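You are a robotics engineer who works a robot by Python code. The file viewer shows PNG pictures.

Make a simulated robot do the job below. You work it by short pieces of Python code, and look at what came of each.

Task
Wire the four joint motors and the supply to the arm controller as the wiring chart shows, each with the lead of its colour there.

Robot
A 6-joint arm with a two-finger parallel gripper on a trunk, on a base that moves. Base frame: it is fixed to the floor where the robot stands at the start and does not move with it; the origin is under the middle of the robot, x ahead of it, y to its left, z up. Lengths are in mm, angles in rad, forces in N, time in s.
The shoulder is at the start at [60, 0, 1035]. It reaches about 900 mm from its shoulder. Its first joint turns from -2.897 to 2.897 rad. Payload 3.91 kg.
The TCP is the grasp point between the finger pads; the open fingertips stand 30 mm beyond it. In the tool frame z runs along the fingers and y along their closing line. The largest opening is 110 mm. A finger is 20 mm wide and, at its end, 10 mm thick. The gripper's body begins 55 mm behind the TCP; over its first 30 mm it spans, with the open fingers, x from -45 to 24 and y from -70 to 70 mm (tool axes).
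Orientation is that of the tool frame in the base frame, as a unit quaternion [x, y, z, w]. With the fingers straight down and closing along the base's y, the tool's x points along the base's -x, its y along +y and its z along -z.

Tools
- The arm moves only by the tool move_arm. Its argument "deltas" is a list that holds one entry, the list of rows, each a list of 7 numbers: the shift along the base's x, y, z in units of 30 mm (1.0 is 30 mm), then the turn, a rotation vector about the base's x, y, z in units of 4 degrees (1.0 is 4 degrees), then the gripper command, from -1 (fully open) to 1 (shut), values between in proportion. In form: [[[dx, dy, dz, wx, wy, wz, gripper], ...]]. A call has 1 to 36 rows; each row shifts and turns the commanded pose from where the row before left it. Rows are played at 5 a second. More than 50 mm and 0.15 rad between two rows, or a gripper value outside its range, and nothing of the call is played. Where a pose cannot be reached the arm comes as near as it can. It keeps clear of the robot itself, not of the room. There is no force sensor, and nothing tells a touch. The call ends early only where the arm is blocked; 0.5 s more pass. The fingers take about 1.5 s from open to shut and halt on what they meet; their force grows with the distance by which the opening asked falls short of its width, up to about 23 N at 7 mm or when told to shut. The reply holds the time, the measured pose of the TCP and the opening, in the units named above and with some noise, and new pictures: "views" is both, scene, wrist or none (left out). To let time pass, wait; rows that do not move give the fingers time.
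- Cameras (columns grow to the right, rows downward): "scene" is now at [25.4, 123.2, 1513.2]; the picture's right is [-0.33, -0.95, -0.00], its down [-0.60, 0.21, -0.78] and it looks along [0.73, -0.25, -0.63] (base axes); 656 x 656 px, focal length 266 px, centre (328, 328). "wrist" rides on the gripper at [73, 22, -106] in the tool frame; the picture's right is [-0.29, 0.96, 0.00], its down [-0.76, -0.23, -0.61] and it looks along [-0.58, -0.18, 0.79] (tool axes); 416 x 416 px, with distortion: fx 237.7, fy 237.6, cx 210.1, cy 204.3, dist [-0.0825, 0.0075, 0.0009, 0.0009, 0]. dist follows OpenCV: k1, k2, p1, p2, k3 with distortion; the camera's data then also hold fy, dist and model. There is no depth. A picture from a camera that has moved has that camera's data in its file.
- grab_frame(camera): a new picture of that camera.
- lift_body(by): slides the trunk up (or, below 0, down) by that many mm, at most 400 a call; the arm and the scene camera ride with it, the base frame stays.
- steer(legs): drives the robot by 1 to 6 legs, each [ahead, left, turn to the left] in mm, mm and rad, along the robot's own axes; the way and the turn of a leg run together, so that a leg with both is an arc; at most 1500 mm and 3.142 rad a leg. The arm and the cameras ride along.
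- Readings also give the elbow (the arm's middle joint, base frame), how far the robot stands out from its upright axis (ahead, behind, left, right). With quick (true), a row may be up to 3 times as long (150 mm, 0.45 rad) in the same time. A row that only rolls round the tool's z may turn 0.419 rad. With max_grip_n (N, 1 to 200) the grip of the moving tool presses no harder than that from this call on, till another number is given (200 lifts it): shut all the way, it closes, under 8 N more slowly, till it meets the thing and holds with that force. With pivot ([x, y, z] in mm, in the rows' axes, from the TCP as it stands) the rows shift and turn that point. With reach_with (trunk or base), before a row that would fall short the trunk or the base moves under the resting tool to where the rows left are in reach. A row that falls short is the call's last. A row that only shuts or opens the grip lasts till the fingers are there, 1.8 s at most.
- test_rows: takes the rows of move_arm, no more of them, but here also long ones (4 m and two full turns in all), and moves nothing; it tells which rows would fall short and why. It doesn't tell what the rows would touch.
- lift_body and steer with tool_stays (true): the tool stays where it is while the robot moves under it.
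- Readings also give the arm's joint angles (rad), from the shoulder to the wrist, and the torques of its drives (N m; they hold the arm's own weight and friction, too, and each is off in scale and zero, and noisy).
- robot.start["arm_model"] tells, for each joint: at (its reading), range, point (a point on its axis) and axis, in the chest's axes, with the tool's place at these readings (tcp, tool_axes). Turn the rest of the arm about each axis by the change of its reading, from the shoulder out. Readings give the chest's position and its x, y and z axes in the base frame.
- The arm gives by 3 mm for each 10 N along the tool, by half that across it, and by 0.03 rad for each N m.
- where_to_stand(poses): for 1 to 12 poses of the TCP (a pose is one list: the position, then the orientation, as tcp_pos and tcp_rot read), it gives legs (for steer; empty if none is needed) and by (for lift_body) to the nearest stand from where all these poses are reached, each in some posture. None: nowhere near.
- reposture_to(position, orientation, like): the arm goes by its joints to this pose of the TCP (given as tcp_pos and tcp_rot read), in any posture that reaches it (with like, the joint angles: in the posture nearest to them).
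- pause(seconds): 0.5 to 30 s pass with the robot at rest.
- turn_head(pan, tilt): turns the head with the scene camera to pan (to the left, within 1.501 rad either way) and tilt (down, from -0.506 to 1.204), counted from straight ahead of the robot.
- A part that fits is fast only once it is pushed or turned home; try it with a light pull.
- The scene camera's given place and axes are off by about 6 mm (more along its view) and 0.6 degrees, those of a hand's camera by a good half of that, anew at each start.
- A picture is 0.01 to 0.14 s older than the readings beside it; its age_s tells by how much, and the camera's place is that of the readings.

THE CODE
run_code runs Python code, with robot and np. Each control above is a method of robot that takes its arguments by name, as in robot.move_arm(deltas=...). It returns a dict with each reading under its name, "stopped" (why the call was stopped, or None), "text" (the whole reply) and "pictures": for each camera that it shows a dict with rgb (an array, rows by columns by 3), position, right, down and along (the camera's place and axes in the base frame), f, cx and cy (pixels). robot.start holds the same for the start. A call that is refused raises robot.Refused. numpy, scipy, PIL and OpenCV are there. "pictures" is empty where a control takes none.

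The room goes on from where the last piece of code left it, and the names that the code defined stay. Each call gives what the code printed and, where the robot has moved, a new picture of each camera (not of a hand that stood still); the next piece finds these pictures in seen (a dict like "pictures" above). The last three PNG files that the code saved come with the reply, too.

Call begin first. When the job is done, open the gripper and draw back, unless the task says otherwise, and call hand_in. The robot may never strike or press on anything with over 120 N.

Request:
begin()

```text
The code runs in /workdir/runs/start0.
time: 0.0
tcp_pos: [255.0, -304.4, 1163.9]
tcp_rot: [0.0, 1.0, 0.0, 0.0]
finger_gap: 109.8
joint angles: [1.0, 0.154, 0.0, 1.422, 0.0, 1.567, -0.998]
joint torques: [0.23, -11.29, 0.0, -6.1, 0.01, 0.03, 0.0]
elbow: [75.0, -20.9, 1400.2]
trunk travel left (down, up): [-475.0, 115.0]
robot x, y, heading: [3.8, -0.1, -0.002]
stands out: [309.0, 296.0, 296.0, 374.0]
chest position: [0.3, -1.3, 1036.4]
chest axes: [[1.0, 0.0, -0.0001], [0.0, 1.0, 0.0001], [0.0001, -0.0001, 1.0]]
head pan, tilt: [-0.333, 0.681]
at 0 s; pictures: scene, wrist
```

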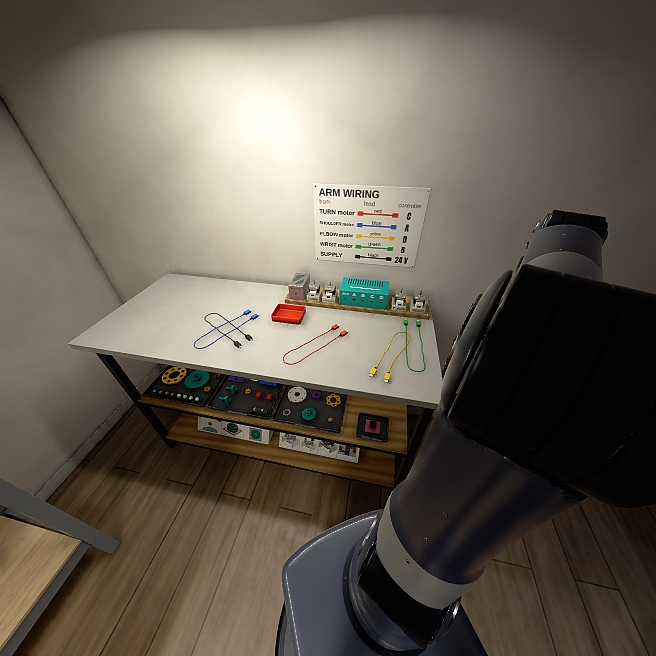

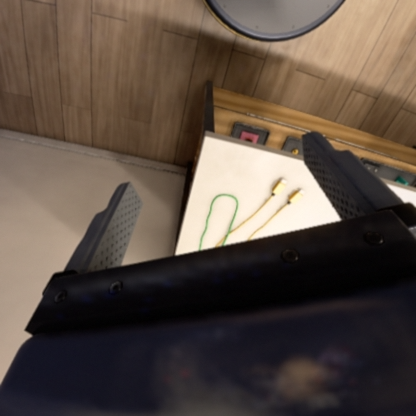

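```python
import json
from PIL import Image
s=robot.start
for k,v in s.items():
    if k not in('pictures','text'): print(k, v)
for c,p in s['pictures'].items():
    print(c,{k:(v if k!='rgb' else v.shape) for k,v in p.items()})
im=Image.fromarray(s['pictures']['scene']['rgb'])
im.crop((270,170,450,400)).resize((900,1150),Image.LANCZOS).save('a.png')
im.crop((160,260,450,400)).resize((1450,700),Image.LANCZOS).save('b.png')
```

```text
stopped None
time 0.0
tcp_pos [255.0, -304.4, 1163.9]
tcp_rot [0.0, 1.0, 0.0, 0.0]
finger_gap 109.8
joint angles [1.0, 0.154, 0.0, 1.422, 0.0, 1.567, -0.998]
joint torques [0.23, -11.29, 0.0, -6.1, 0.01, 0.03, 0.0]
elbow [75.0, -20.9, 1400.2]
trunk travel left (down, up) [-475.0, 115.0]
robot x, y, heading [3.8, -0.1, -0.002]
stands out [309.0, 296.0, 296.0, 374.0]
chest position [0.3, -1.3, 1036.4]
chest axes [[1.0, 0.0, -0.0001], [0.0, 1.0, 0.0001], [0.0001, -0.0001, 1.0]]
head pan, tilt [-0.333, 0.681]
arm_model {'at': [0.99938, 0.15341, 0.0, 1.42175, 0.0, 1.56643, -0.9992], 'range': [[-2.86234, 2.86234], [-1.46608, 2.05949], [0.0, 0.0], [0.03491, 2.6529], [-2.86234, 2.86234], [-2.00713, 2.00713], [-3.00197, 3.00197]], 'point': [[60.0, 0.1, -165.5], [59.9, 0.1, 0.2], [69.0, -13.9, 108.1], [74.0, -21.7, 364.5], [132.0, -112.1, 334.0], [255.6, -304.2, 333.1], [255.6, -304.3, 263.1]], 'axis': [[0.0001, -0.0001, -1.0], [0.8411, 0.5408, 0.0], [0.0, 0.0, 0.0], [0.8411, 0.5408, 0.0], [0.5408, -0.8411, -0.0042], [0.8411, 0.5408, -0.0001], [0.0, -0.0001, -1.0]], 'slides': [False, False, False, False, False, False, False], 'tcp': [255.6, -304.3, 128.1], 'tool_axes': [[-1.0, 0.0003, 0.0], [0.0003, 1.0, -0.0001], [0.0, -0.0001, -1.0]]}
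scene {'position': array([  25.4,  123.2, 1513.2]), 'right': array([-3.266e-01, -9.451e-01, -1.000e-04]), 'down': array([-0.5952,  0.2057, -0.7768]), 'along': array([ 0.7342, -0.2537, -0.6297]), 'f': 265.6, 'cx': 328.0, 'cy': 328.0, 'age_s': 0.038, 'rgb': (656, 656, 3)}
wrist {'position': array([ 183.4, -282.5, 1267.4]), 'right': array([0.2889, 0.9574, 0.0012]), 'down': array([ 0.7601, -0.2301,  0.6078]), 'along': array([ 0.5821, -0.1747, -0.7941]), 'f': 237.7, 'cx': 210.1, 'cy': 204.3, 'fy': 237.6, 'dist': array([-0.0825,  0.0075,  0.0009,  0.0009,  0.    ]), 'model': 'radial', 'age_s': 0.033, 'rgb': (416, 416, 3)}
at 0 s; pictures: a.png, b.png
```

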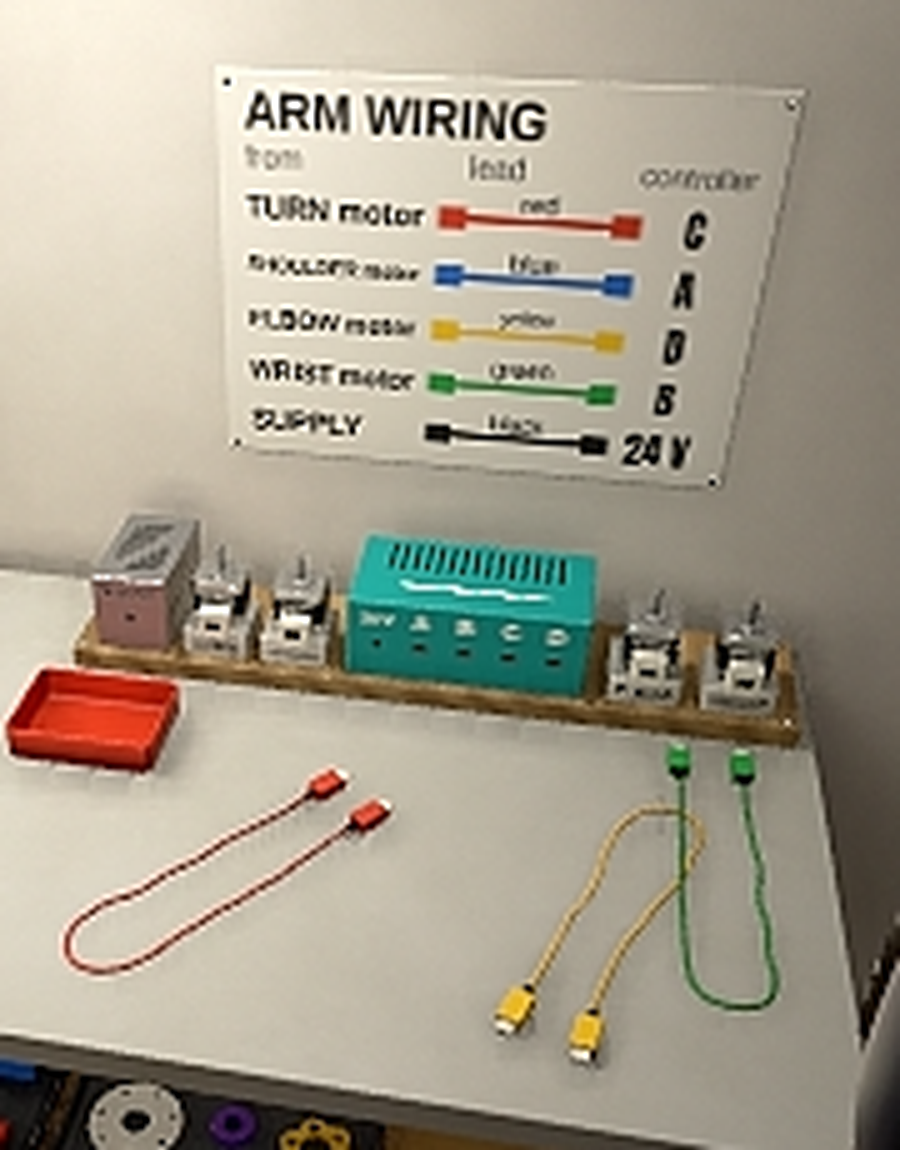

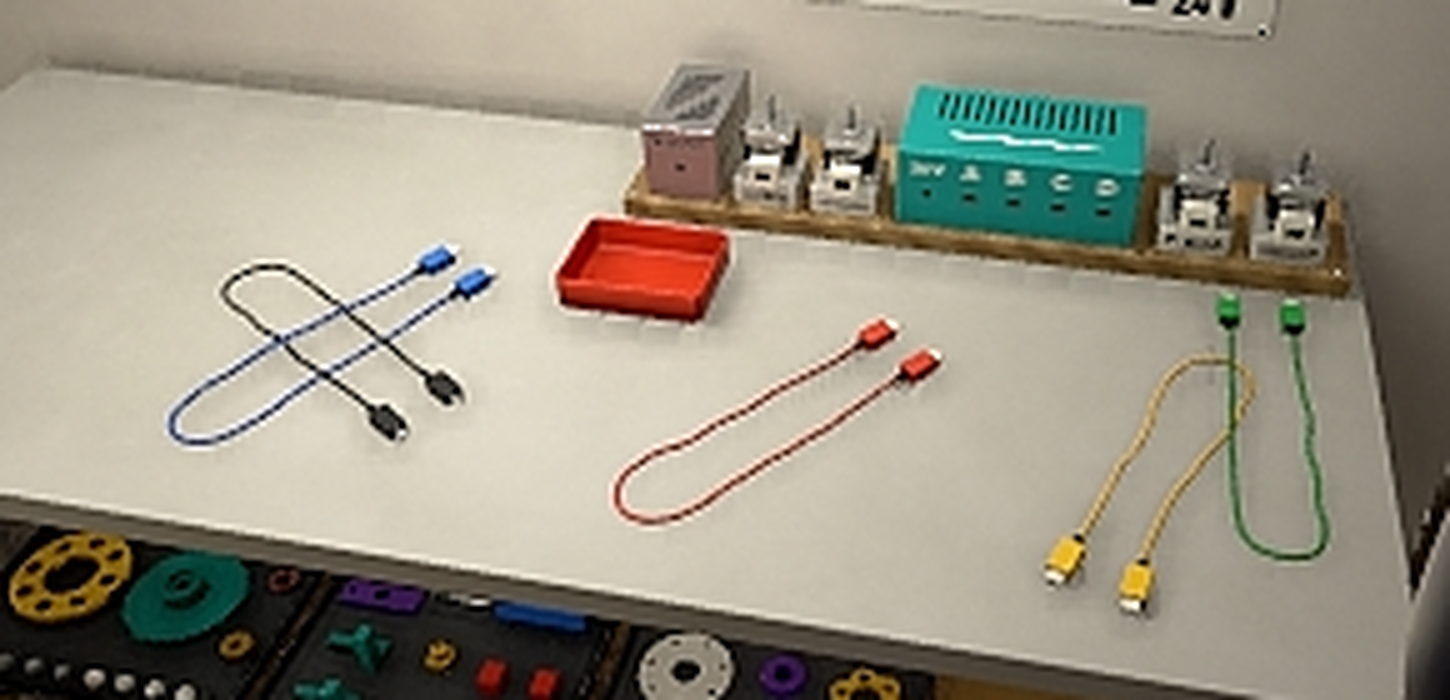

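```python
import cv2, time
from scipy.spatial.transform import Rotation as R
def ray(p,u,v):
    if 'dist' in p and p.get('dist') is not None:
        K=np.array([[p['f'],0,p['cx']],[0,p.get('fy',p['f']),p['cy']],[0,0,1.]])
        x,y=cv2.undistortPointsIter(np.array([[[u,v]]],float),K,np.array(p['dist'],float),None,None,(3,50,1e-9))[0,0]
    else:
        x=(u-p['cx'])/p['f']; y=(v-p['cy'])/p['f']
    d=np.array(p['along'])+x*np.array(p['right'])+y*np.array(p['down'])
    return np.array(p['position'],float), d/np.linalg.norm(d)
def proj(p,X):
    X=np.atleast_2d(np.array(X,float))-p['position']
    z=X@p['along']; x=X@p['right']/z; y=X@p['down']/z
    if 'dist' in p and p.get('dist') is not None:
        k1,k2,p1,p2,k3=p['dist']; r2=x*x+y*y; s=1+k1*r2+k2*r2*r2+k3*r2**3
        x,y=x*s+2*p1*x*y+p2*(r2+2*x*x), y*s+p1*(r2+2*y*y)+2*p2*x*y
    return np.stack([p['cx']+p['f']*x,p['cy']+p.get('fy',p['f'])*y],-1)
def onz(p,u,v,z):
    o,d=ray(p,u,v); return o+d*(z-o[2])/d[2]
def tri(obs):
    A=np.zeros((3,3));b=np.zeros(3);rs=[]
    for p,u,v in obs:
        o,d=ray(p,u,v);M=np.eye(3)-np.outer(d,d);A+=M;b+=M@o;rs.append((o,M))
    X=np.linalg.solve(A,b)
    return X,[round(float(np.linalg.norm(M@(X-o))),1) for o,M in rs]
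np.set_printoptions(precision=2,suppress=True,linewidth=150)
S0=s['pictures']['scene'];W0=s['pictures']['wrist']
print(tri([(S0,373,372),(W0,296,197)]))
print(tri([(S0,387,377),(W0,279,187)]))
print(tri([(S0,438,405),(W0,205,135)]))
X,_=tri([(S0,373,372),(W0,296,197)])
z=X[2]-5
for n,(u,v) in dict(FL=(68,343),BL=(170,273),FR=(438,405),boardFL=(285,303),boardFR=(430,319),red1=(335,326),red2=(344,333),g1=(406,322),g2=(418,323),b1=(247,312),b2=(254,316),k1=(237,344),k2=(248,337)).items():
    print(n,onz(S0,u,v,z))
```

```text
(array([ 508.2 , -194.51,  875.88]), [3.8, 3.8])
(array([ 473.72, -225.55,  876.94]), [4.8, 4.8])
(array([ 348.38, -336.32,  842.5 ]), [10.7, 10.7])
FL [998.51 774.7  870.88]
BL [1466.49  487.57  870.88]
FR [ 345.74 -316.68  870.88]
boardFL [998.41 -15.35 870.88]
boardFR [ 694.9  -540.63  870.88]
red1 [ 777.09 -165.25  870.88]
red2 [ 726.53 -182.61  870.88]
g1 [ 709.22 -439.09  870.88]
g2 [ 688.22 -480.19  870.88]
b1 [983.76 147.59 870.88]
b2 [945.92 123.55 870.88]
k1 [794.76 201.54 870.88]
k2 [820.88 160.35 870.88]
at 0 s; pictures: none, as the robot has not moved
```

```python
print('shelf foot',onz(S0,110,550,0),'table leg L',onz(S0,170,445,0),'leg R',onz(S0,400,490,0))
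def show(r):
    print('t',r['time'],'pos',r['tcp_pos'],'rot',r['tcp_rot'],'gap',r['finger_gap'],'stopped',r['stopped'])
    print(' q',r['joint angles'],'tau',r['joint torques'],'base',r['robot x, y, heading'],'trunk',r['trunk travel left (down, up)'])
r=robot.steer(legs=[[0,0,-0.53]])
show(r)
Sa=r['pictures']['scene']
r=robot.steer(legs=[[20,230,0]])
show(r)
r=robot.turn_head(pan=-0.1,tilt=0.75)
Sb=r['pictures']['scene']
print(r['text'])
```

```text
shelf foot [622.65 944.29   0.  ] table leg L [1062.86  744.68    0.  ] leg R [ 412.95 -403.95    0.  ]
t 1.8 pos [64.6, -392.6, 1162.6] rot [0.264, 0.964, 0.0, 0.0] gap 109.8 stopped None
 q [1.0, 0.154, 0.0, 1.421, 0.002, 1.567, -1.0] tau [-0.46, -11.68, 0.03, -5.91, -0.03, 0.02, 0.03] base [0.9, 1.2, -0.539] trunk [-475.0, 115.0]
t 3.5 pos [197.2, -209.4, 1162.3] rot [0.265, 0.964, 0.0, 0.0] gap 109.8 stopped None
 q [1.0, 0.154, 0.0, 1.422, 0.0, 1.566, -0.998] tau [-0.35, -11.94, -0.13, -5.77, 0.1, 0.16, 0.02] base [134.7, 183.2, -0.536] trunk [-475.0, 115.0]
time: 4.7
tcp_pos: [197.3, -208.9, 1163.2]
tcp_rot: [0.265, 0.964, 0.0, 0.0]
finger_gap: 109.8
joint angles: [1.0, 0.154, 0.0, 1.422, 0.0, 1.567, -0.998]
joint torques: [0.05, -11.16, -0.01, -6.06, 0.03, 0.06, 0.02]
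elbow: [185.8, 128.2, 1402.0]
trunk travel left (down, up): [-475.0, 115.0]
robot x, y, heading: [134.8, 183.2, -0.536]
stands out: [309.0, 296.0, 296.0, 374.0]
chest position: [131.8, 183.6, 1033.5]
chest axes: [[0.8598, -0.5106, -0.0001], [0.5106, 0.8598, 0.0001], [0.0, -0.0001, 1.0]]
head pan, tilt: [-0.098, 0.749]
at 5 s; pictures: scene, wrist
```

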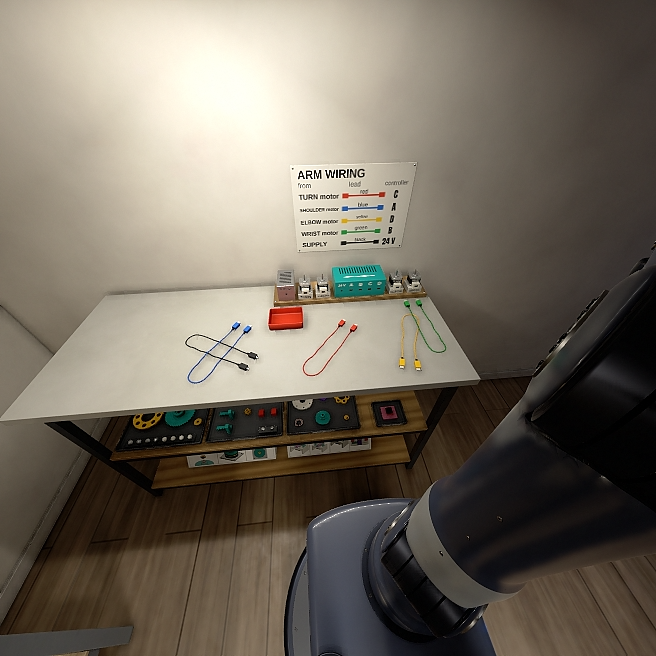

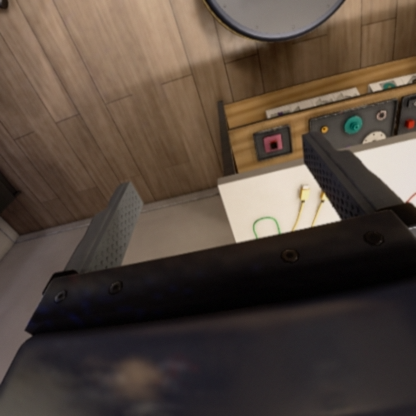

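```python
from PIL import ImageDraw
def crop(p,box,sc=5,name=None,grid=10,rot=False,gamma=1.0,marks=None):
    a=p['rgb'] if isinstance(p,dict) else p
    if gamma!=1.0: a=(255*(a/255.)**gamma).astype(np.uint8)
    x0,y0,x1,y1=[int(t) for t in box]
    im=Image.fromarray(a).crop((x0,y0,x1,y1)).resize((int((x1-x0)*sc),int((y1-y0)*sc)),Image.BICUBIC)
    d=ImageDraw.Draw(im)
    if grid:
        for x in range((x0//grid+1)*grid,x1,grid):
            X=(x-x0+.5)*sc; d.line([X,0,X,6],fill=(255,255,0)); d.text((X-8,7),str(x),fill=(255,0,255))
        for y in range((y0//grid+1)*grid,y1,grid):
            Y=(y-y0+.5)*sc; d.line([0,Y,6,Y],fill=(255,255,0)); d.text((8,Y-5),str(y),fill=(255,0,255))
    if marks is not None:
        for m in marks:
            m=np.atleast_2d(m); pts=[((u-x0+.5)*sc,(v-y0+.5)*sc) for u,v in m]
            if len(pts)==1:
                X,Y=pts[0]; d.line([X-5,Y,X+5,Y],fill=(255,0,255)); d.line([X,Y-5,X,Y+5],fill=(255,0,255))
            else: d.line(pts,fill=(255,0,255))
    if rot: im=im.rotate(180)
    if name: im.save(name)
    return im
Wb=seen['wrist']
crop(Sb,(260,250,490,395),6,'a.png')
crop(Wb,(200,120,416,260),6,'b.png')
crop(W0,(170,100,386,260),6,'c.png')
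print(Sb['position'],Wb['position'])
```

```text
[ 228.6  293.4 1507.2] [ 146.1 -153.1 1268.4]
at 5 s; pictures: a.png, b.png, c.png
```

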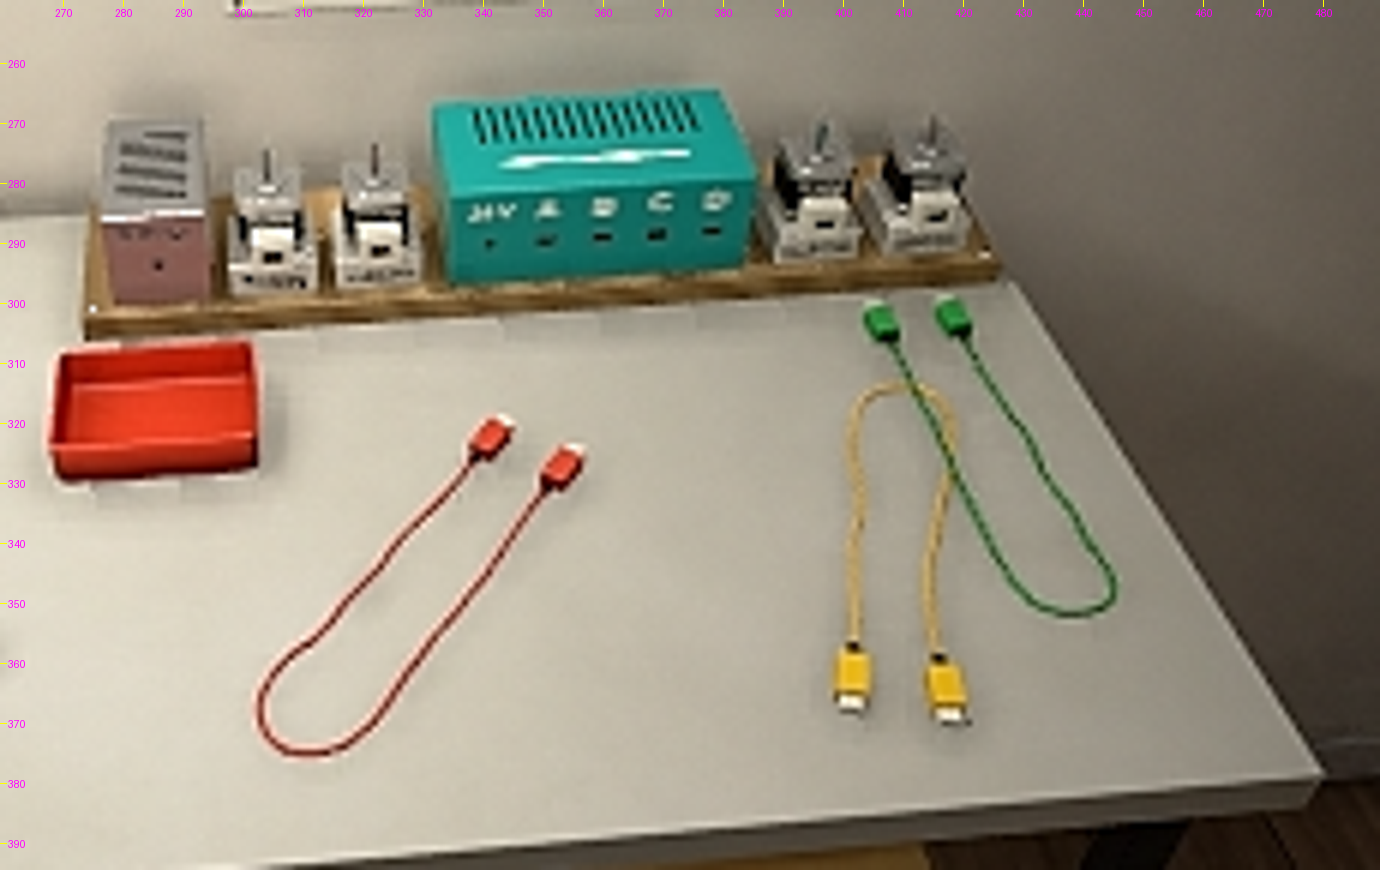

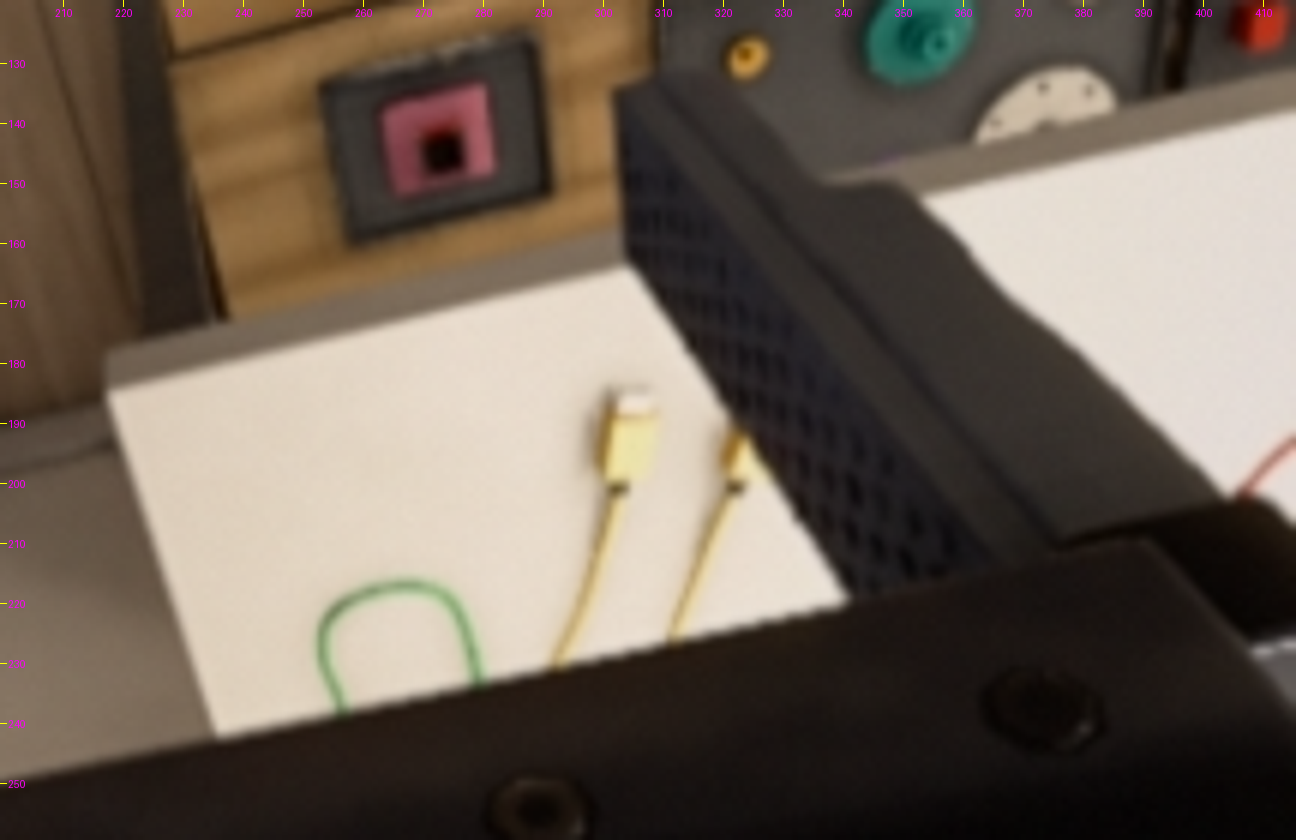

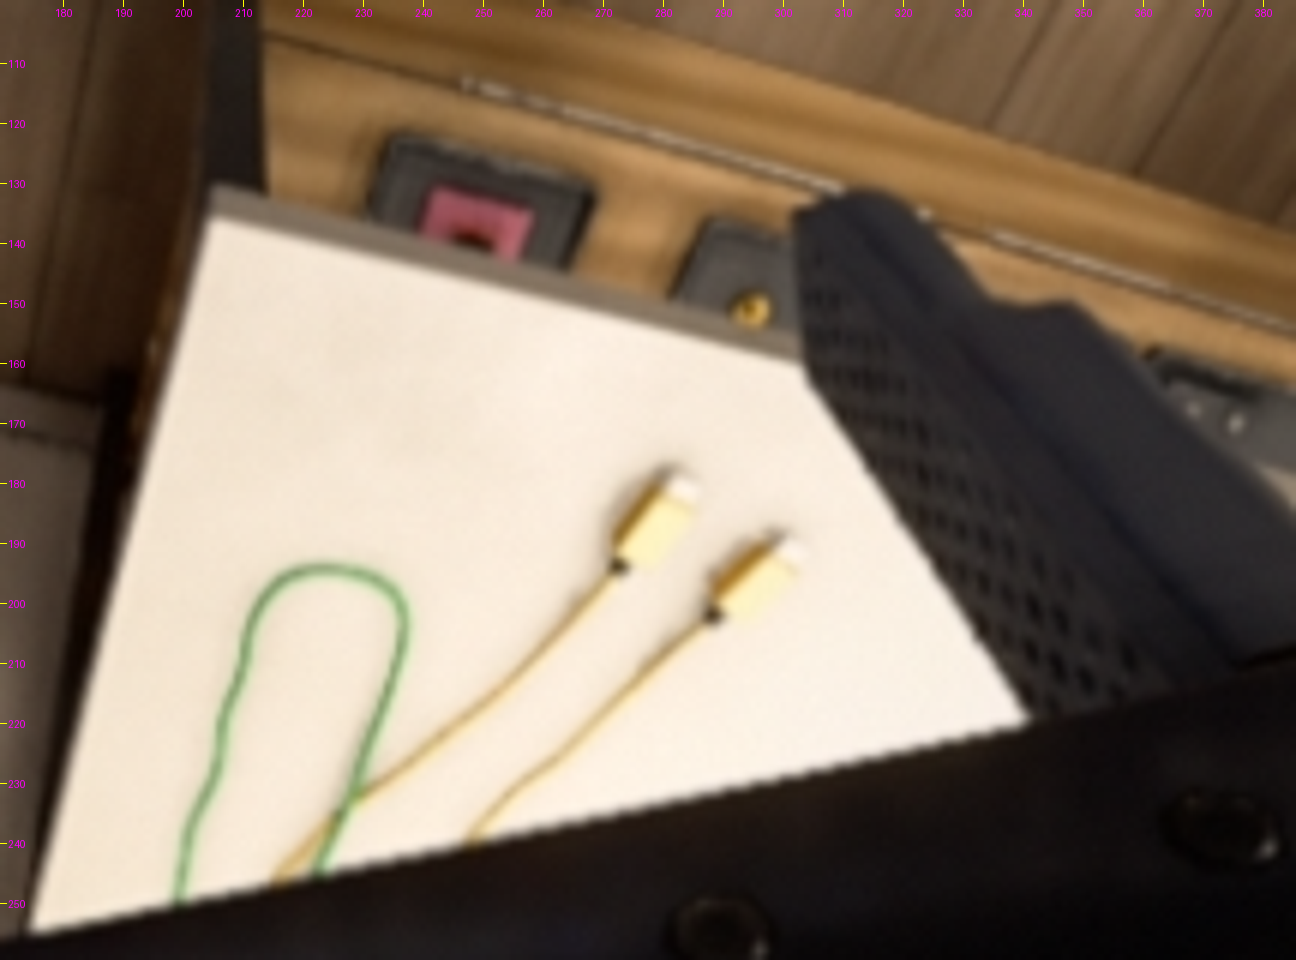

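```python
print('corner',tri([(Sb,479.5,378),(Wb,217,184.5),(W0,204.3,135.5)]))
print('corner w',tri([(Wb,217,184.5),(W0,204.3,135.5)]))
print('y relief',tri([(Sb,415.7,359),(Wb,302.5,201),(W0,272.5,194)]))
print('y relief w',tri([(Wb,302.5,201),(W0,272.5,194)]))
print('y relief2',tri([(Sb,401.5,357.3),(Wb,322,200.7),(W0,288,202)]))
for z in (850,870):
  for n,(u,v) in dict(FR=(479.5,378),Fm=(300,393.7),FL=(0,420.5),BL=(106,294.5),boardL=(273.5,305.5),boardR=(426,295.5),R=(428,296.5)).items():
    print(z,n,onz(Sb,u,v,z))
```

```text
corner (array([ 334.96, -337.31,  866.87]), [10.5, 5.3, 5.6])
corner w (array([ 333.39, -337.59,  857.56]), [1.0, 1.0])
y relief (array([ 493.68, -241.17,  870.11]), [9.2, 3.0, 6.2])
y relief w (array([ 487.61, -239.48,  870.7 ]), [1.5, 1.5])
y relief2 (array([ 525.29, -211.88,  868.88]), [9.0, 2.7, 6.4])
850 FR [ 347.63 -362.19  850.  ]
850 Fm [622.16 103.72 850.  ]
850 FL [1022.2   786.01  850.  ]
850 BL [1516.73  503.92  850.  ]
850 boardL [1032.81  -27.76  850.  ]
850 boardR [ 715.25 -573.2   850.  ]
850 R [ 705.78 -574.21  850.  ]
870 FR [ 344.01 -342.23  870.  ]
870 Fm [610.18 109.49 870.  ]
870 FL [998.05 771.02 870.  ]
870 BL [1477.53  497.52  870.  ]
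870 boardL [1008.33  -17.98  870.  ]
870 boardR [ 700.44 -546.83  870.  ]
870 R [ 691.26 -547.81  870.  ]
at 5 s; pictures: none, as the robot has not moved
```

```python
from scipy.optimize import least_squares
HT=np.radians(-30.3); OT=np.array([334.,-338.,0.])
RT=R.from_euler('z',HT).as_matrix()
def toT(X): return (np.array(X,float)-OT)@RT
def fromT(X): return np.array(X,float)@RT.T+OT
def picT(p):
    q=dict(p); q['position']=toT(p['position'])
    for k in('right','down','along'): q[k]=np.array(p[k])@RT
    return q
def poseT(r): return toT(r['tcp_pos']), RT.T@R.from_quat(r['tcp_rot']).as_matrix()
def ori(yaw,tilt,roll=0):
    # degrees; config A: camera behind
    y,t=np.radians(yaw),np.radians(tilt)
    d=np.array([np.cos(y),np.sin(y),0]); k=np.array([0,0,1.])
    z=np.sin(t)*d-np.cos(t)*k; x=-np.cos(t)*d-np.sin(t)*k
    M=np.stack([x,np.cross(z,x),z],1)
    return R.from_rotvec(d*np.radians(roll)).as_matrix()@M
AM=s['arm_model']
def fk_chest(q):
    Rm=np.eye(3);t=np.zeros(3);pts=[]
    for i in range(7):
        a=np.array(AM['axis'][i]);p=np.array(AM['point'][i])
        pts.append(Rm@p+t)
        if np.linalg.norm(a)<.5: continue
        Ri=R.from_rotvec(a/np.linalg.norm(a)*(q[i]-AM['at'][i])).as_matrix()
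        t=Rm@(p-Ri@p)+t; Rm=Rm@Ri
    return Rm@np.array(AM['tcp'])+t, Rm@np.array(AM['tool_axes']).T, pts
def chestT(r):
    return toT(r['chest position']), RT.T@np.array(r['chest axes']).T
def ik(P,M,chest,q0):
    c,C=chest; idx=[0,1,3,4,5,6]
    def f(x):
        q=np.zeros(7);q[idx]=x;p,m,_=fk_chest(q)
        return np.r_[C@p+c-P,200*R.from_matrix((C@m)@M.T).as_rotvec()]
    lo=np.array(AM['range'])[idx,0];hi=np.array(AM['range'])[idx,1]
    o=least_squares(f,np.clip(np.array(q0)[idx],lo+1e-3,hi-1e-3),bounds=(lo,hi))
    q=np.zeros(7);q[idx]=o.x
    return q,np.linalg.norm(o.fun)
print(r.keys())
L=[]
for i in range(6):
    g=robot.grab_frame(camera='wrist')
    if i==0: print(g.keys(), g['text'])
    p=g['pictures']['wrist']
    print(g.get('time'),g.get('tcp_pos'),g.get('tcp_rot'),p['position'],np.round(p['along']*1000,1),np.round(p['right']*1000,1))
print('chest',chestT(r)); print('tcp',poseT(r))
for n,(u,v) in dict(boardL=(273.5,305.5),boardR=(426,295.5),red1=(341,322.5),red2=(353,327.5),g1=(406,303),g2=(418,302),y1=(401.5,362),y2=(417,364),tray1=(268,329),tray2=(302,327),b1=(236,326),b2=(247,329),k1=(243,366),k2=(252,355)).items():
    print(n,toT(onz(Sb,u,v,866)))
```

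```text
dict_keys(['stopped', 'text', 'time', 'tcp_pos', 'tcp_rot', 'finger_gap', 'joint angles', 'joint torques', 'elbow', 'trunk travel left (down, up)', 'robot x, y, heading', 'stands out', 'chest position', 'chest axes', 'head pan, tilt', 'pictures'])
dict_keys(['stopped', 'text', 'taken', 'pictures']) taken
None None None [ 146.1 -153.1 1268.4] [ 410.6 -447.7 -794.4] [738.  674.8   1. ]
None None None [ 146.1 -153.1 1268.4] [ 410.6 -447.7 -794.4] [738.  674.8   1. ]
None None None [ 146.1 -153.1 1268.4] [ 410.6 -447.7 -794.4] [738.  674.8   1. ]
None None None [ 146.1 -153.1 1268.4] [ 410.6 -447.7 -794.4] [738.  674.8   1. ]
None None None [ 146.1 -153.1 1268.4] [ 410.6 -447.7 -794.4] [738.  674.8   1. ]
None None None [ 146.1 -153.1 1268.4] [ 410.6 -447.7 -794.4] [738.  674.8   1. ]
chest (array([-437.74,  348.33, 1033.5 ]), array([[ 1.  ,  0.01,  0.  ],
       [-0.01,  1.  , -0.  ],
       [-0.  ,  0.  ,  1.  ]]))
tcp (array([-183.16,   42.5 , 1163.2 ]), array([[-1.  ,  0.01,  0.  ],
       [ 0.01,  1.  ,  0.  ],
       [ 0.  ,  0.  , -1.  ]]))
boardL [425.97 617.3  866.  ]
boardR [426.96   1.52 866.  ]
red1 [299.68 369.64 866.  ]
red2 [268.79 331.02 866.  ]
g1 [387.01  98.59 866.  ]
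g2 [388.28  49.27 866.  ]
y1 [ 96.84 208.25 866.  ]
y2 [ 84.02 163.02 866.  ]
tray1 [292.71 630.69 866.  ]
tray2 [290.49 511.01 866.  ]
b1 [320.61 745.31 866.  ]
b2 [300.52 704.4  866.  ]
k1 [132.69 697.21 866.  ]
k2 [175.22 674.33 866.  ]
at 5 s; pictures: none, as the robot has not moved
```

```python
r=robot.steer(legs=[[85,-20,0.007]])
show(r)
ST={'r':r,'grip':-1.0}
ST['P'],ST['M']=poseT(r)
LOG=[]
def g_of(mm): return float(np.clip(1-2*mm/110.,-1,1))
def rows_to(P0,M0,P1,M1,grip,step=30.,astep=6.5,n=None):
    d=RT@(np.array(P1,float)-P0); w=RT@R.from_matrix(M1@M0.T).as_rotvec()
    if n is None: n=max(1,int(np.ceil(max(np.linalg.norm(d)/step,np.degrees(np.linalg.norm(w))/astep)-1e-9)))
    return [[*map(float,d/n/30.),*map(float,np.degrees(w)/n/4.),float(grip)] for _ in range(n)]
def play(rows,views='none',**kw):
    for i in range(0,len(rows),36):
        last=i+36>=len(rows)
        r=robot.move_arm(deltas=[rows[i:i+36]],views=views if last else 'none',**kw)
        ST['r']=r
        if r['stopped']:
            print('STOPPED',r['stopped']); print(r['text']); ST['P'],ST['M']=poseT(r); raise RuntimeError('stopped')
    return r
def path(wps,step=30.,astep=6.5,views='none',hold=0,**kw):
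    rows=[];P,M=ST['P'],ST['M']
    for P1,M1 in wps:
        P1=np.array(P1,float); M1=M if M1 is None else M1
        rows+=rows_to(P,M,P1,M1,ST['grip'],step,astep);P,M=P1,M1
    rows+=[[0,0,0,0,0,0,ST['grip']]]*hold
    r=play(rows,views,**kw); ST['P'],ST['M']=P,M
    return r
def goto(P,M=None,**kw): return path([(P,M)],**kw)
def grip(mm,n=1,views='none',**kw):
    ST['grip']=g_of(mm); return play([[0,0,0,0,0,0,ST['grip']]]*n,views,**kw)
def test(wps):
    rows=[];P,M=ST['P'],ST['M']
    for P1,M1 in wps:
        P1=np.array(P1,float); M1=M if M1 is None else M1
        rows+=rows_to(P,M,P1,M1,ST['grip'],n=1);P,M=P1,M1
    return robot.test_rows(deltas=[rows])['text']
def rep(r=None):
    r=r or ST['r'];P,M=poseT(r)
    print('t',r['time'],'P',P,'err',P-ST['P'],'rot err deg',np.degrees(R.from_matrix(M@ST['M'].T).as_rotvec()),'gap',r['finger_gap'],'\n  q',r['joint angles'],'tau',r['joint torques'],'trunk',r['trunk travel left (down, up)'])
print(chestT(r))
for P,M in [((330,300,980),ori(0,30)),((400,300,920),ori(0,30)),((400,60,920),ori(0,30)),((400,570,920),ori(0,30)),((100,200,890),ori(180,30))]:
    print(P,ik(np.array(P),M,chestT(r),[0,1,0,1,0,1,0]))
print(test([((100,250,1100),ori(0,15)),((330,300,990),ori(0,30))]))
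```

```text
t 6.1 pos [262.4, -269.5, 1162.0] rot [0.262, 0.965, 0.0, 0.001] gap 109.8 stopped None
 q [1.0, 0.154, 0.0, 1.422, 0.0, 1.567, -0.998] tau [0.19, -10.82, 0.1, -6.2, 0.04, 0.04, 0.01] base [196.6, 120.0, -0.53] trunk [-475.0, 115.0]
(array([-353.17,  327.1 , 1035.2 ]), array([[ 1., -0.,  0.],
       [ 0.,  1., -0.],
       [-0.,  0.,  1.]]))
(330, 300, 980) (array([ 0.05,  0.75,  0.  ,  1.24,  0.04,  0.63, -0.08]), np.float64(1.5520098102278127e-11))
(400, 300, 920) (array([ 0.05,  1.01,  0.  ,  0.95,  0.04,  0.65, -0.07]), np.float64(1.1733937805531748e-13))
(400, 60, 920) (array([ 0.42,  1.19,  0.  ,  0.6 ,  0.27,  0.89, -0.55]), np.float64(7.729001933262692e-13))
(400, 570, 920) (array([-0.39,  1.15,  0.  ,  0.67, -0.26,  0.85,  0.51]), np.float64(4.1830279530963036e-13))
(100, 200, 890) (array([ 0.25,  0.87,  0.  ,  1.34, -0.13,  1.44,  2.94]), np.float64(6.252883103558116e-14))
every row is in reach
at 6 s; pictures: scene, wrist
```

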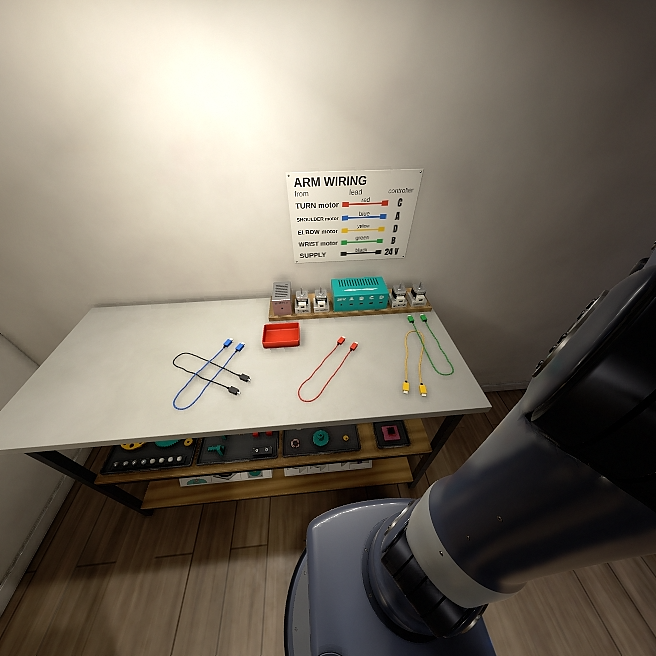

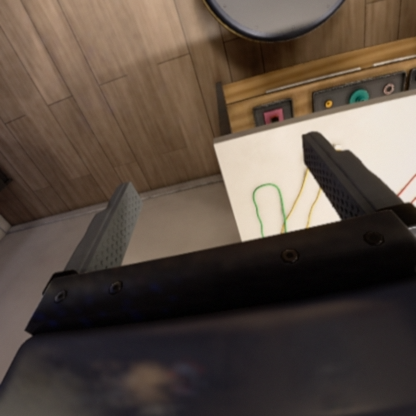

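```python
Sc=picT(seen['scene'])
PICS={}
def snap(name,n=1,cam='wrist'):
    acc=0
    for i in range(n):
        p=robot.grab_frame(camera=cam)['pictures'][cam]; acc=acc+p['rgb'].astype(float)
    p=picT(p); p['rgb']=np.clip(acc/n+.5,0,255).astype(np.uint8); p['read']=poseT(ST['r']); p['cmd']=(ST['P'].copy(),ST['M'].copy()); p['q']=ST['r']['joint angles']
    PICS[name]=p; return p
path([((100,250,1100),ori(0,15)),((330,300,990),ori(0,30))],hold=2)
rep()
p=snap('c1',2)
crop(p,(0,0,416,300),3,'a.png',grid=20)
```

```text
t 11.4 P [331.24 300.7  989.5 ] err [ 1.24  0.7  -0.5 ] rot err deg [-0.15 -0.19  0.11] gap 109.8 
  q [0.054, 0.731, 0.0, 1.234, 0.045, 0.651, -0.086] tau [0.52, -23.57, 0.07, -5.92, 0.13, -0.57, -0.03] trunk [-475.0, 115.0]
at 11 s; pictures: scene, wrist, a.png
```

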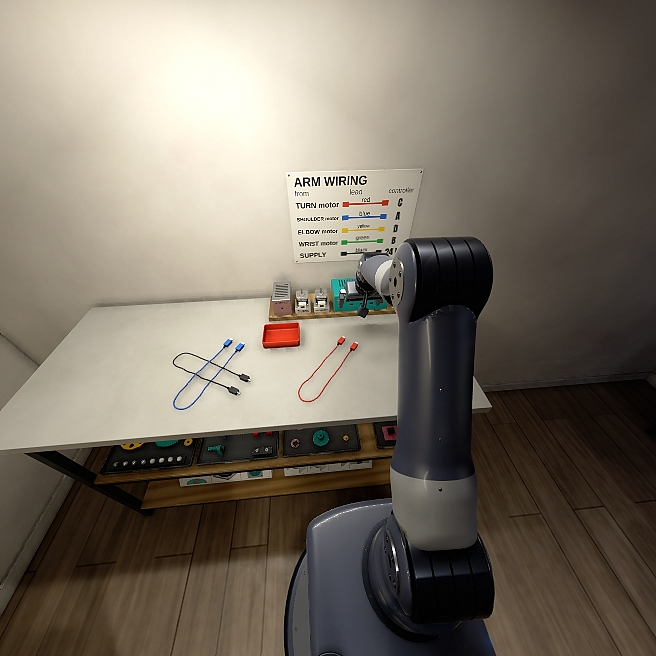

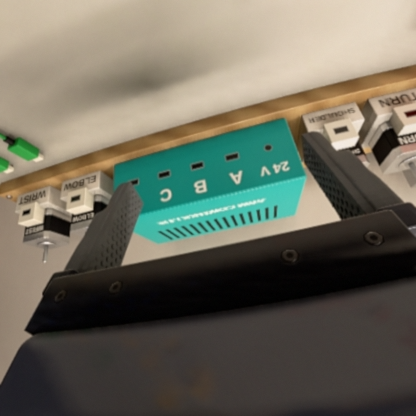

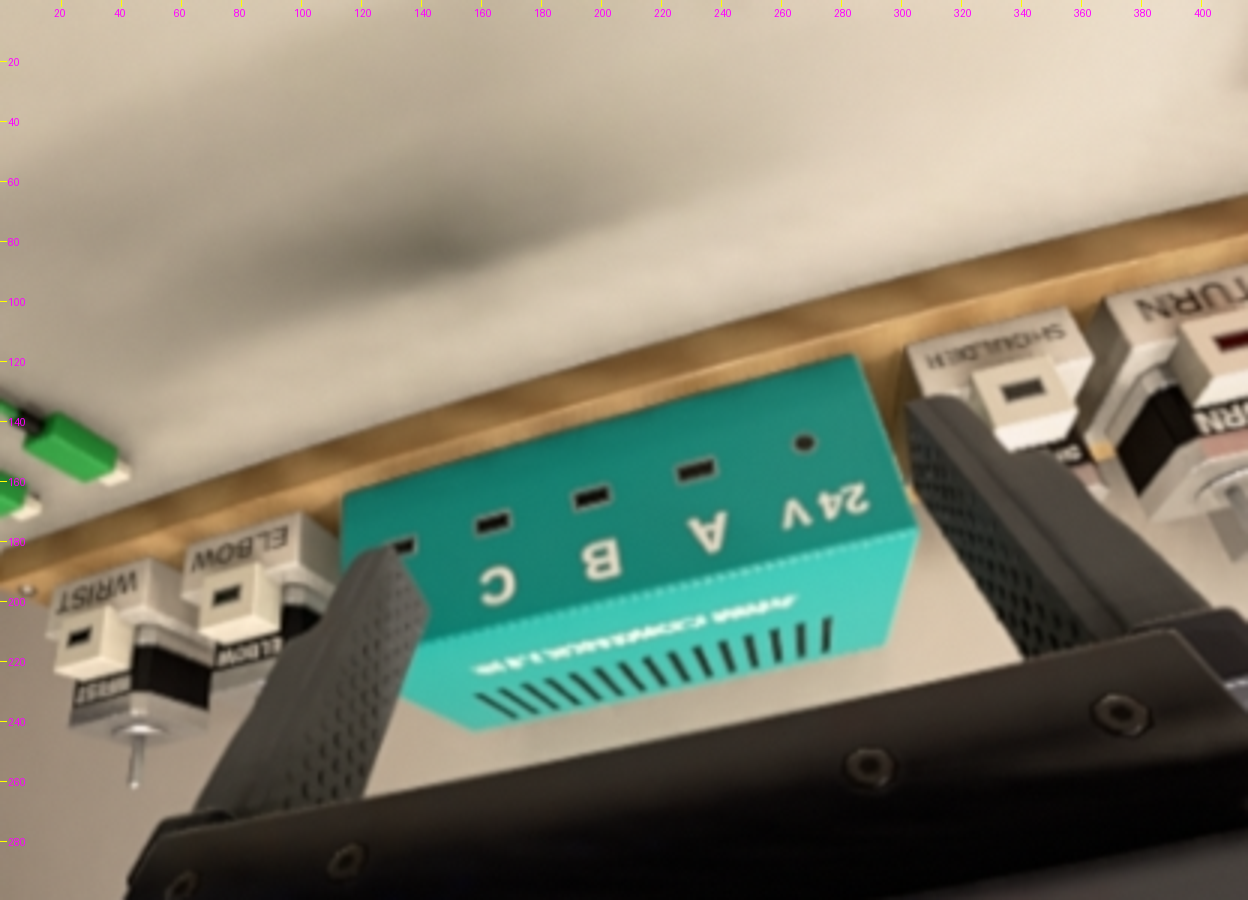

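```python
print(tri([(Sc,345,301),(PICS['c1'],231,156)]))
poses={'c2':((370,300,950),ori(0,30)),'c3':((370,240,950),ori(0,30)),'c4':((370,340,960),ori(-25,35)),'c5':((370,250,960),ori(25,35)),'c6':((380,290,990),ori(0,10)),'c7':((370,290,950),ori(0,45))}
print(test(list(poses.values())))
for k,(P,M) in poses.items():
    goto(P,M,hold=2); rep(); snap(k,2)
def mosaic(ims,cols,name):
    w=max(i.size[0] for i in ims);h=max(i.size[1] for i in ims);rows=(len(ims)+cols-1)//cols
    o=Image.new('RGB',(w*cols,h*rows))
    for n,i in enumerate(ims): o.paste(i,((n%cols)*w,(n//cols)*h))
    o.save(name)
mosaic([crop(PICS[k],(0,40,416,280),2,grid=20) for k in poses],2,'a.png')
for k,p in PICS.items():
    P,M=p['read']; print(k,(p['position']-P)@M,(p['position']-p['cmd'][0])@p['cmd'][1],np.round(p['along']@M,4),np.round(p['right']@M,4))
```

```text
(array([634.84, 300.89, 767.75]), [3.1, 3.1])
every row is in reach
t 12.3 P [370.25 298.94 951.9 ] err [ 0.25 -1.06  1.9 ] rot err deg [-0.08 -0.02  0.16] gap 109.8 
  q [0.051, 0.881, 0.0, 1.094, 0.042, 0.642, -0.08] tau [0.2, -27.46, 0.06, -5.56, 0.1, -0.78, 0.03] trunk [-475.0, 115.0]
t 14.0 P [369.5  239.78 949.5 ] err [-0.5  -0.22 -0.5 ] rot err deg [-0.15 -0.19  0.11] gap 109.8 
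  q [0.157, 0.899, 0.0, 1.068, 0.127, 0.66, -0.241] tau [-0.25, -27.34, -0.17, -5.64, 0.04, -0.75, 0.05] trunk [-475.0, 115.0]
t 15.4 P [370.22 340.62 961.7 ] err [0.22 0.62 1.7 ] rot err deg [-0.07  0.04  0.05] gap 109.8 
  q [-0.112, 0.878, 0.0, 1.096, -0.489, 0.689, 0.852] tau [0.42, -26.75, 0.02, -5.82, -0.1, -0.63, -0.02] trunk [-475.0, 115.0]
t 17.5 P [363.54 256.91 963.1 ] err [-6.46  6.91  3.1 ] rot err deg [0.37 0.37 0.29] gap 106.1 
  q [0.223, 0.895, 0.0, 1.065, 0.548, 0.763, -0.983] tau [8.17, -27.58, -0.04, -9.89, -0.36, -4.89, -0.09] trunk [-475.0, 115.0]
t 19.3 P [379.39 290.84 992.9 ] err [-0.61  0.84  2.9 ] rot err deg [-0.3   0.06  0.25] gap 109.9 
  q [0.058, 1.051, 0.0, 0.569, 0.005, 1.346, -0.063] tau [0.76, -29.8, -0.09, -6.33, 0.09, -0.06, -0.02] trunk [-475.0, 115.0]
t 21.2 P [371.66 289.8  952.4 ] err [ 1.66 -0.2   2.4 ] rot err deg [-0.28  0.4   0.13] gap 109.9 
  q [0.073, 0.834, 0.0, 1.295, 0.209, 0.239, -0.262] tau [0.49, -26.18, 0.02, -5.6, 0.14, -0.85, -0.04] trunk [-475.0, 115.0]
c1 [  71.91   23.12 -105.76] [  71.5    23.73 -104.44] [-0.58 -0.18  0.8 ] [-0.29  0.96 -0.  ]
c2 [  73.38   24.33 -104.7 ] [  72.33   23.01 -106.19] [-0.58 -0.18  0.79] [-0.29  0.96  0.  ]
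c3 [  70.96   23.62 -105.67] [  72.06   23.32 -105.23] [-0.58 -0.18  0.8 ] [-0.29  0.96  0.  ]
c4 [  72.31   23.16 -103.76] [  71.41   23.77 -105.18] [-0.58 -0.18  0.79] [-0.29  0.96  0.  ]
c5 [  72.78   22.67 -103.61] [  73.05   30.69 -108.28] [-0.58 -0.17  0.79] [-0.29  0.96 -0.  ]
c6 [  71.57   23.13 -103.74] [  71.68   24.06 -106.67] [-0.58 -0.18  0.79] [-0.29  0.96 -0.  ]
c7 [  72.53   22.27 -104.27] [  69.05   21.9  -105.26] [-0.58 -0.18  0.79] [-0.29  0.96  0.  ]
at 21 s; pictures: scene, wrist, a.png
```

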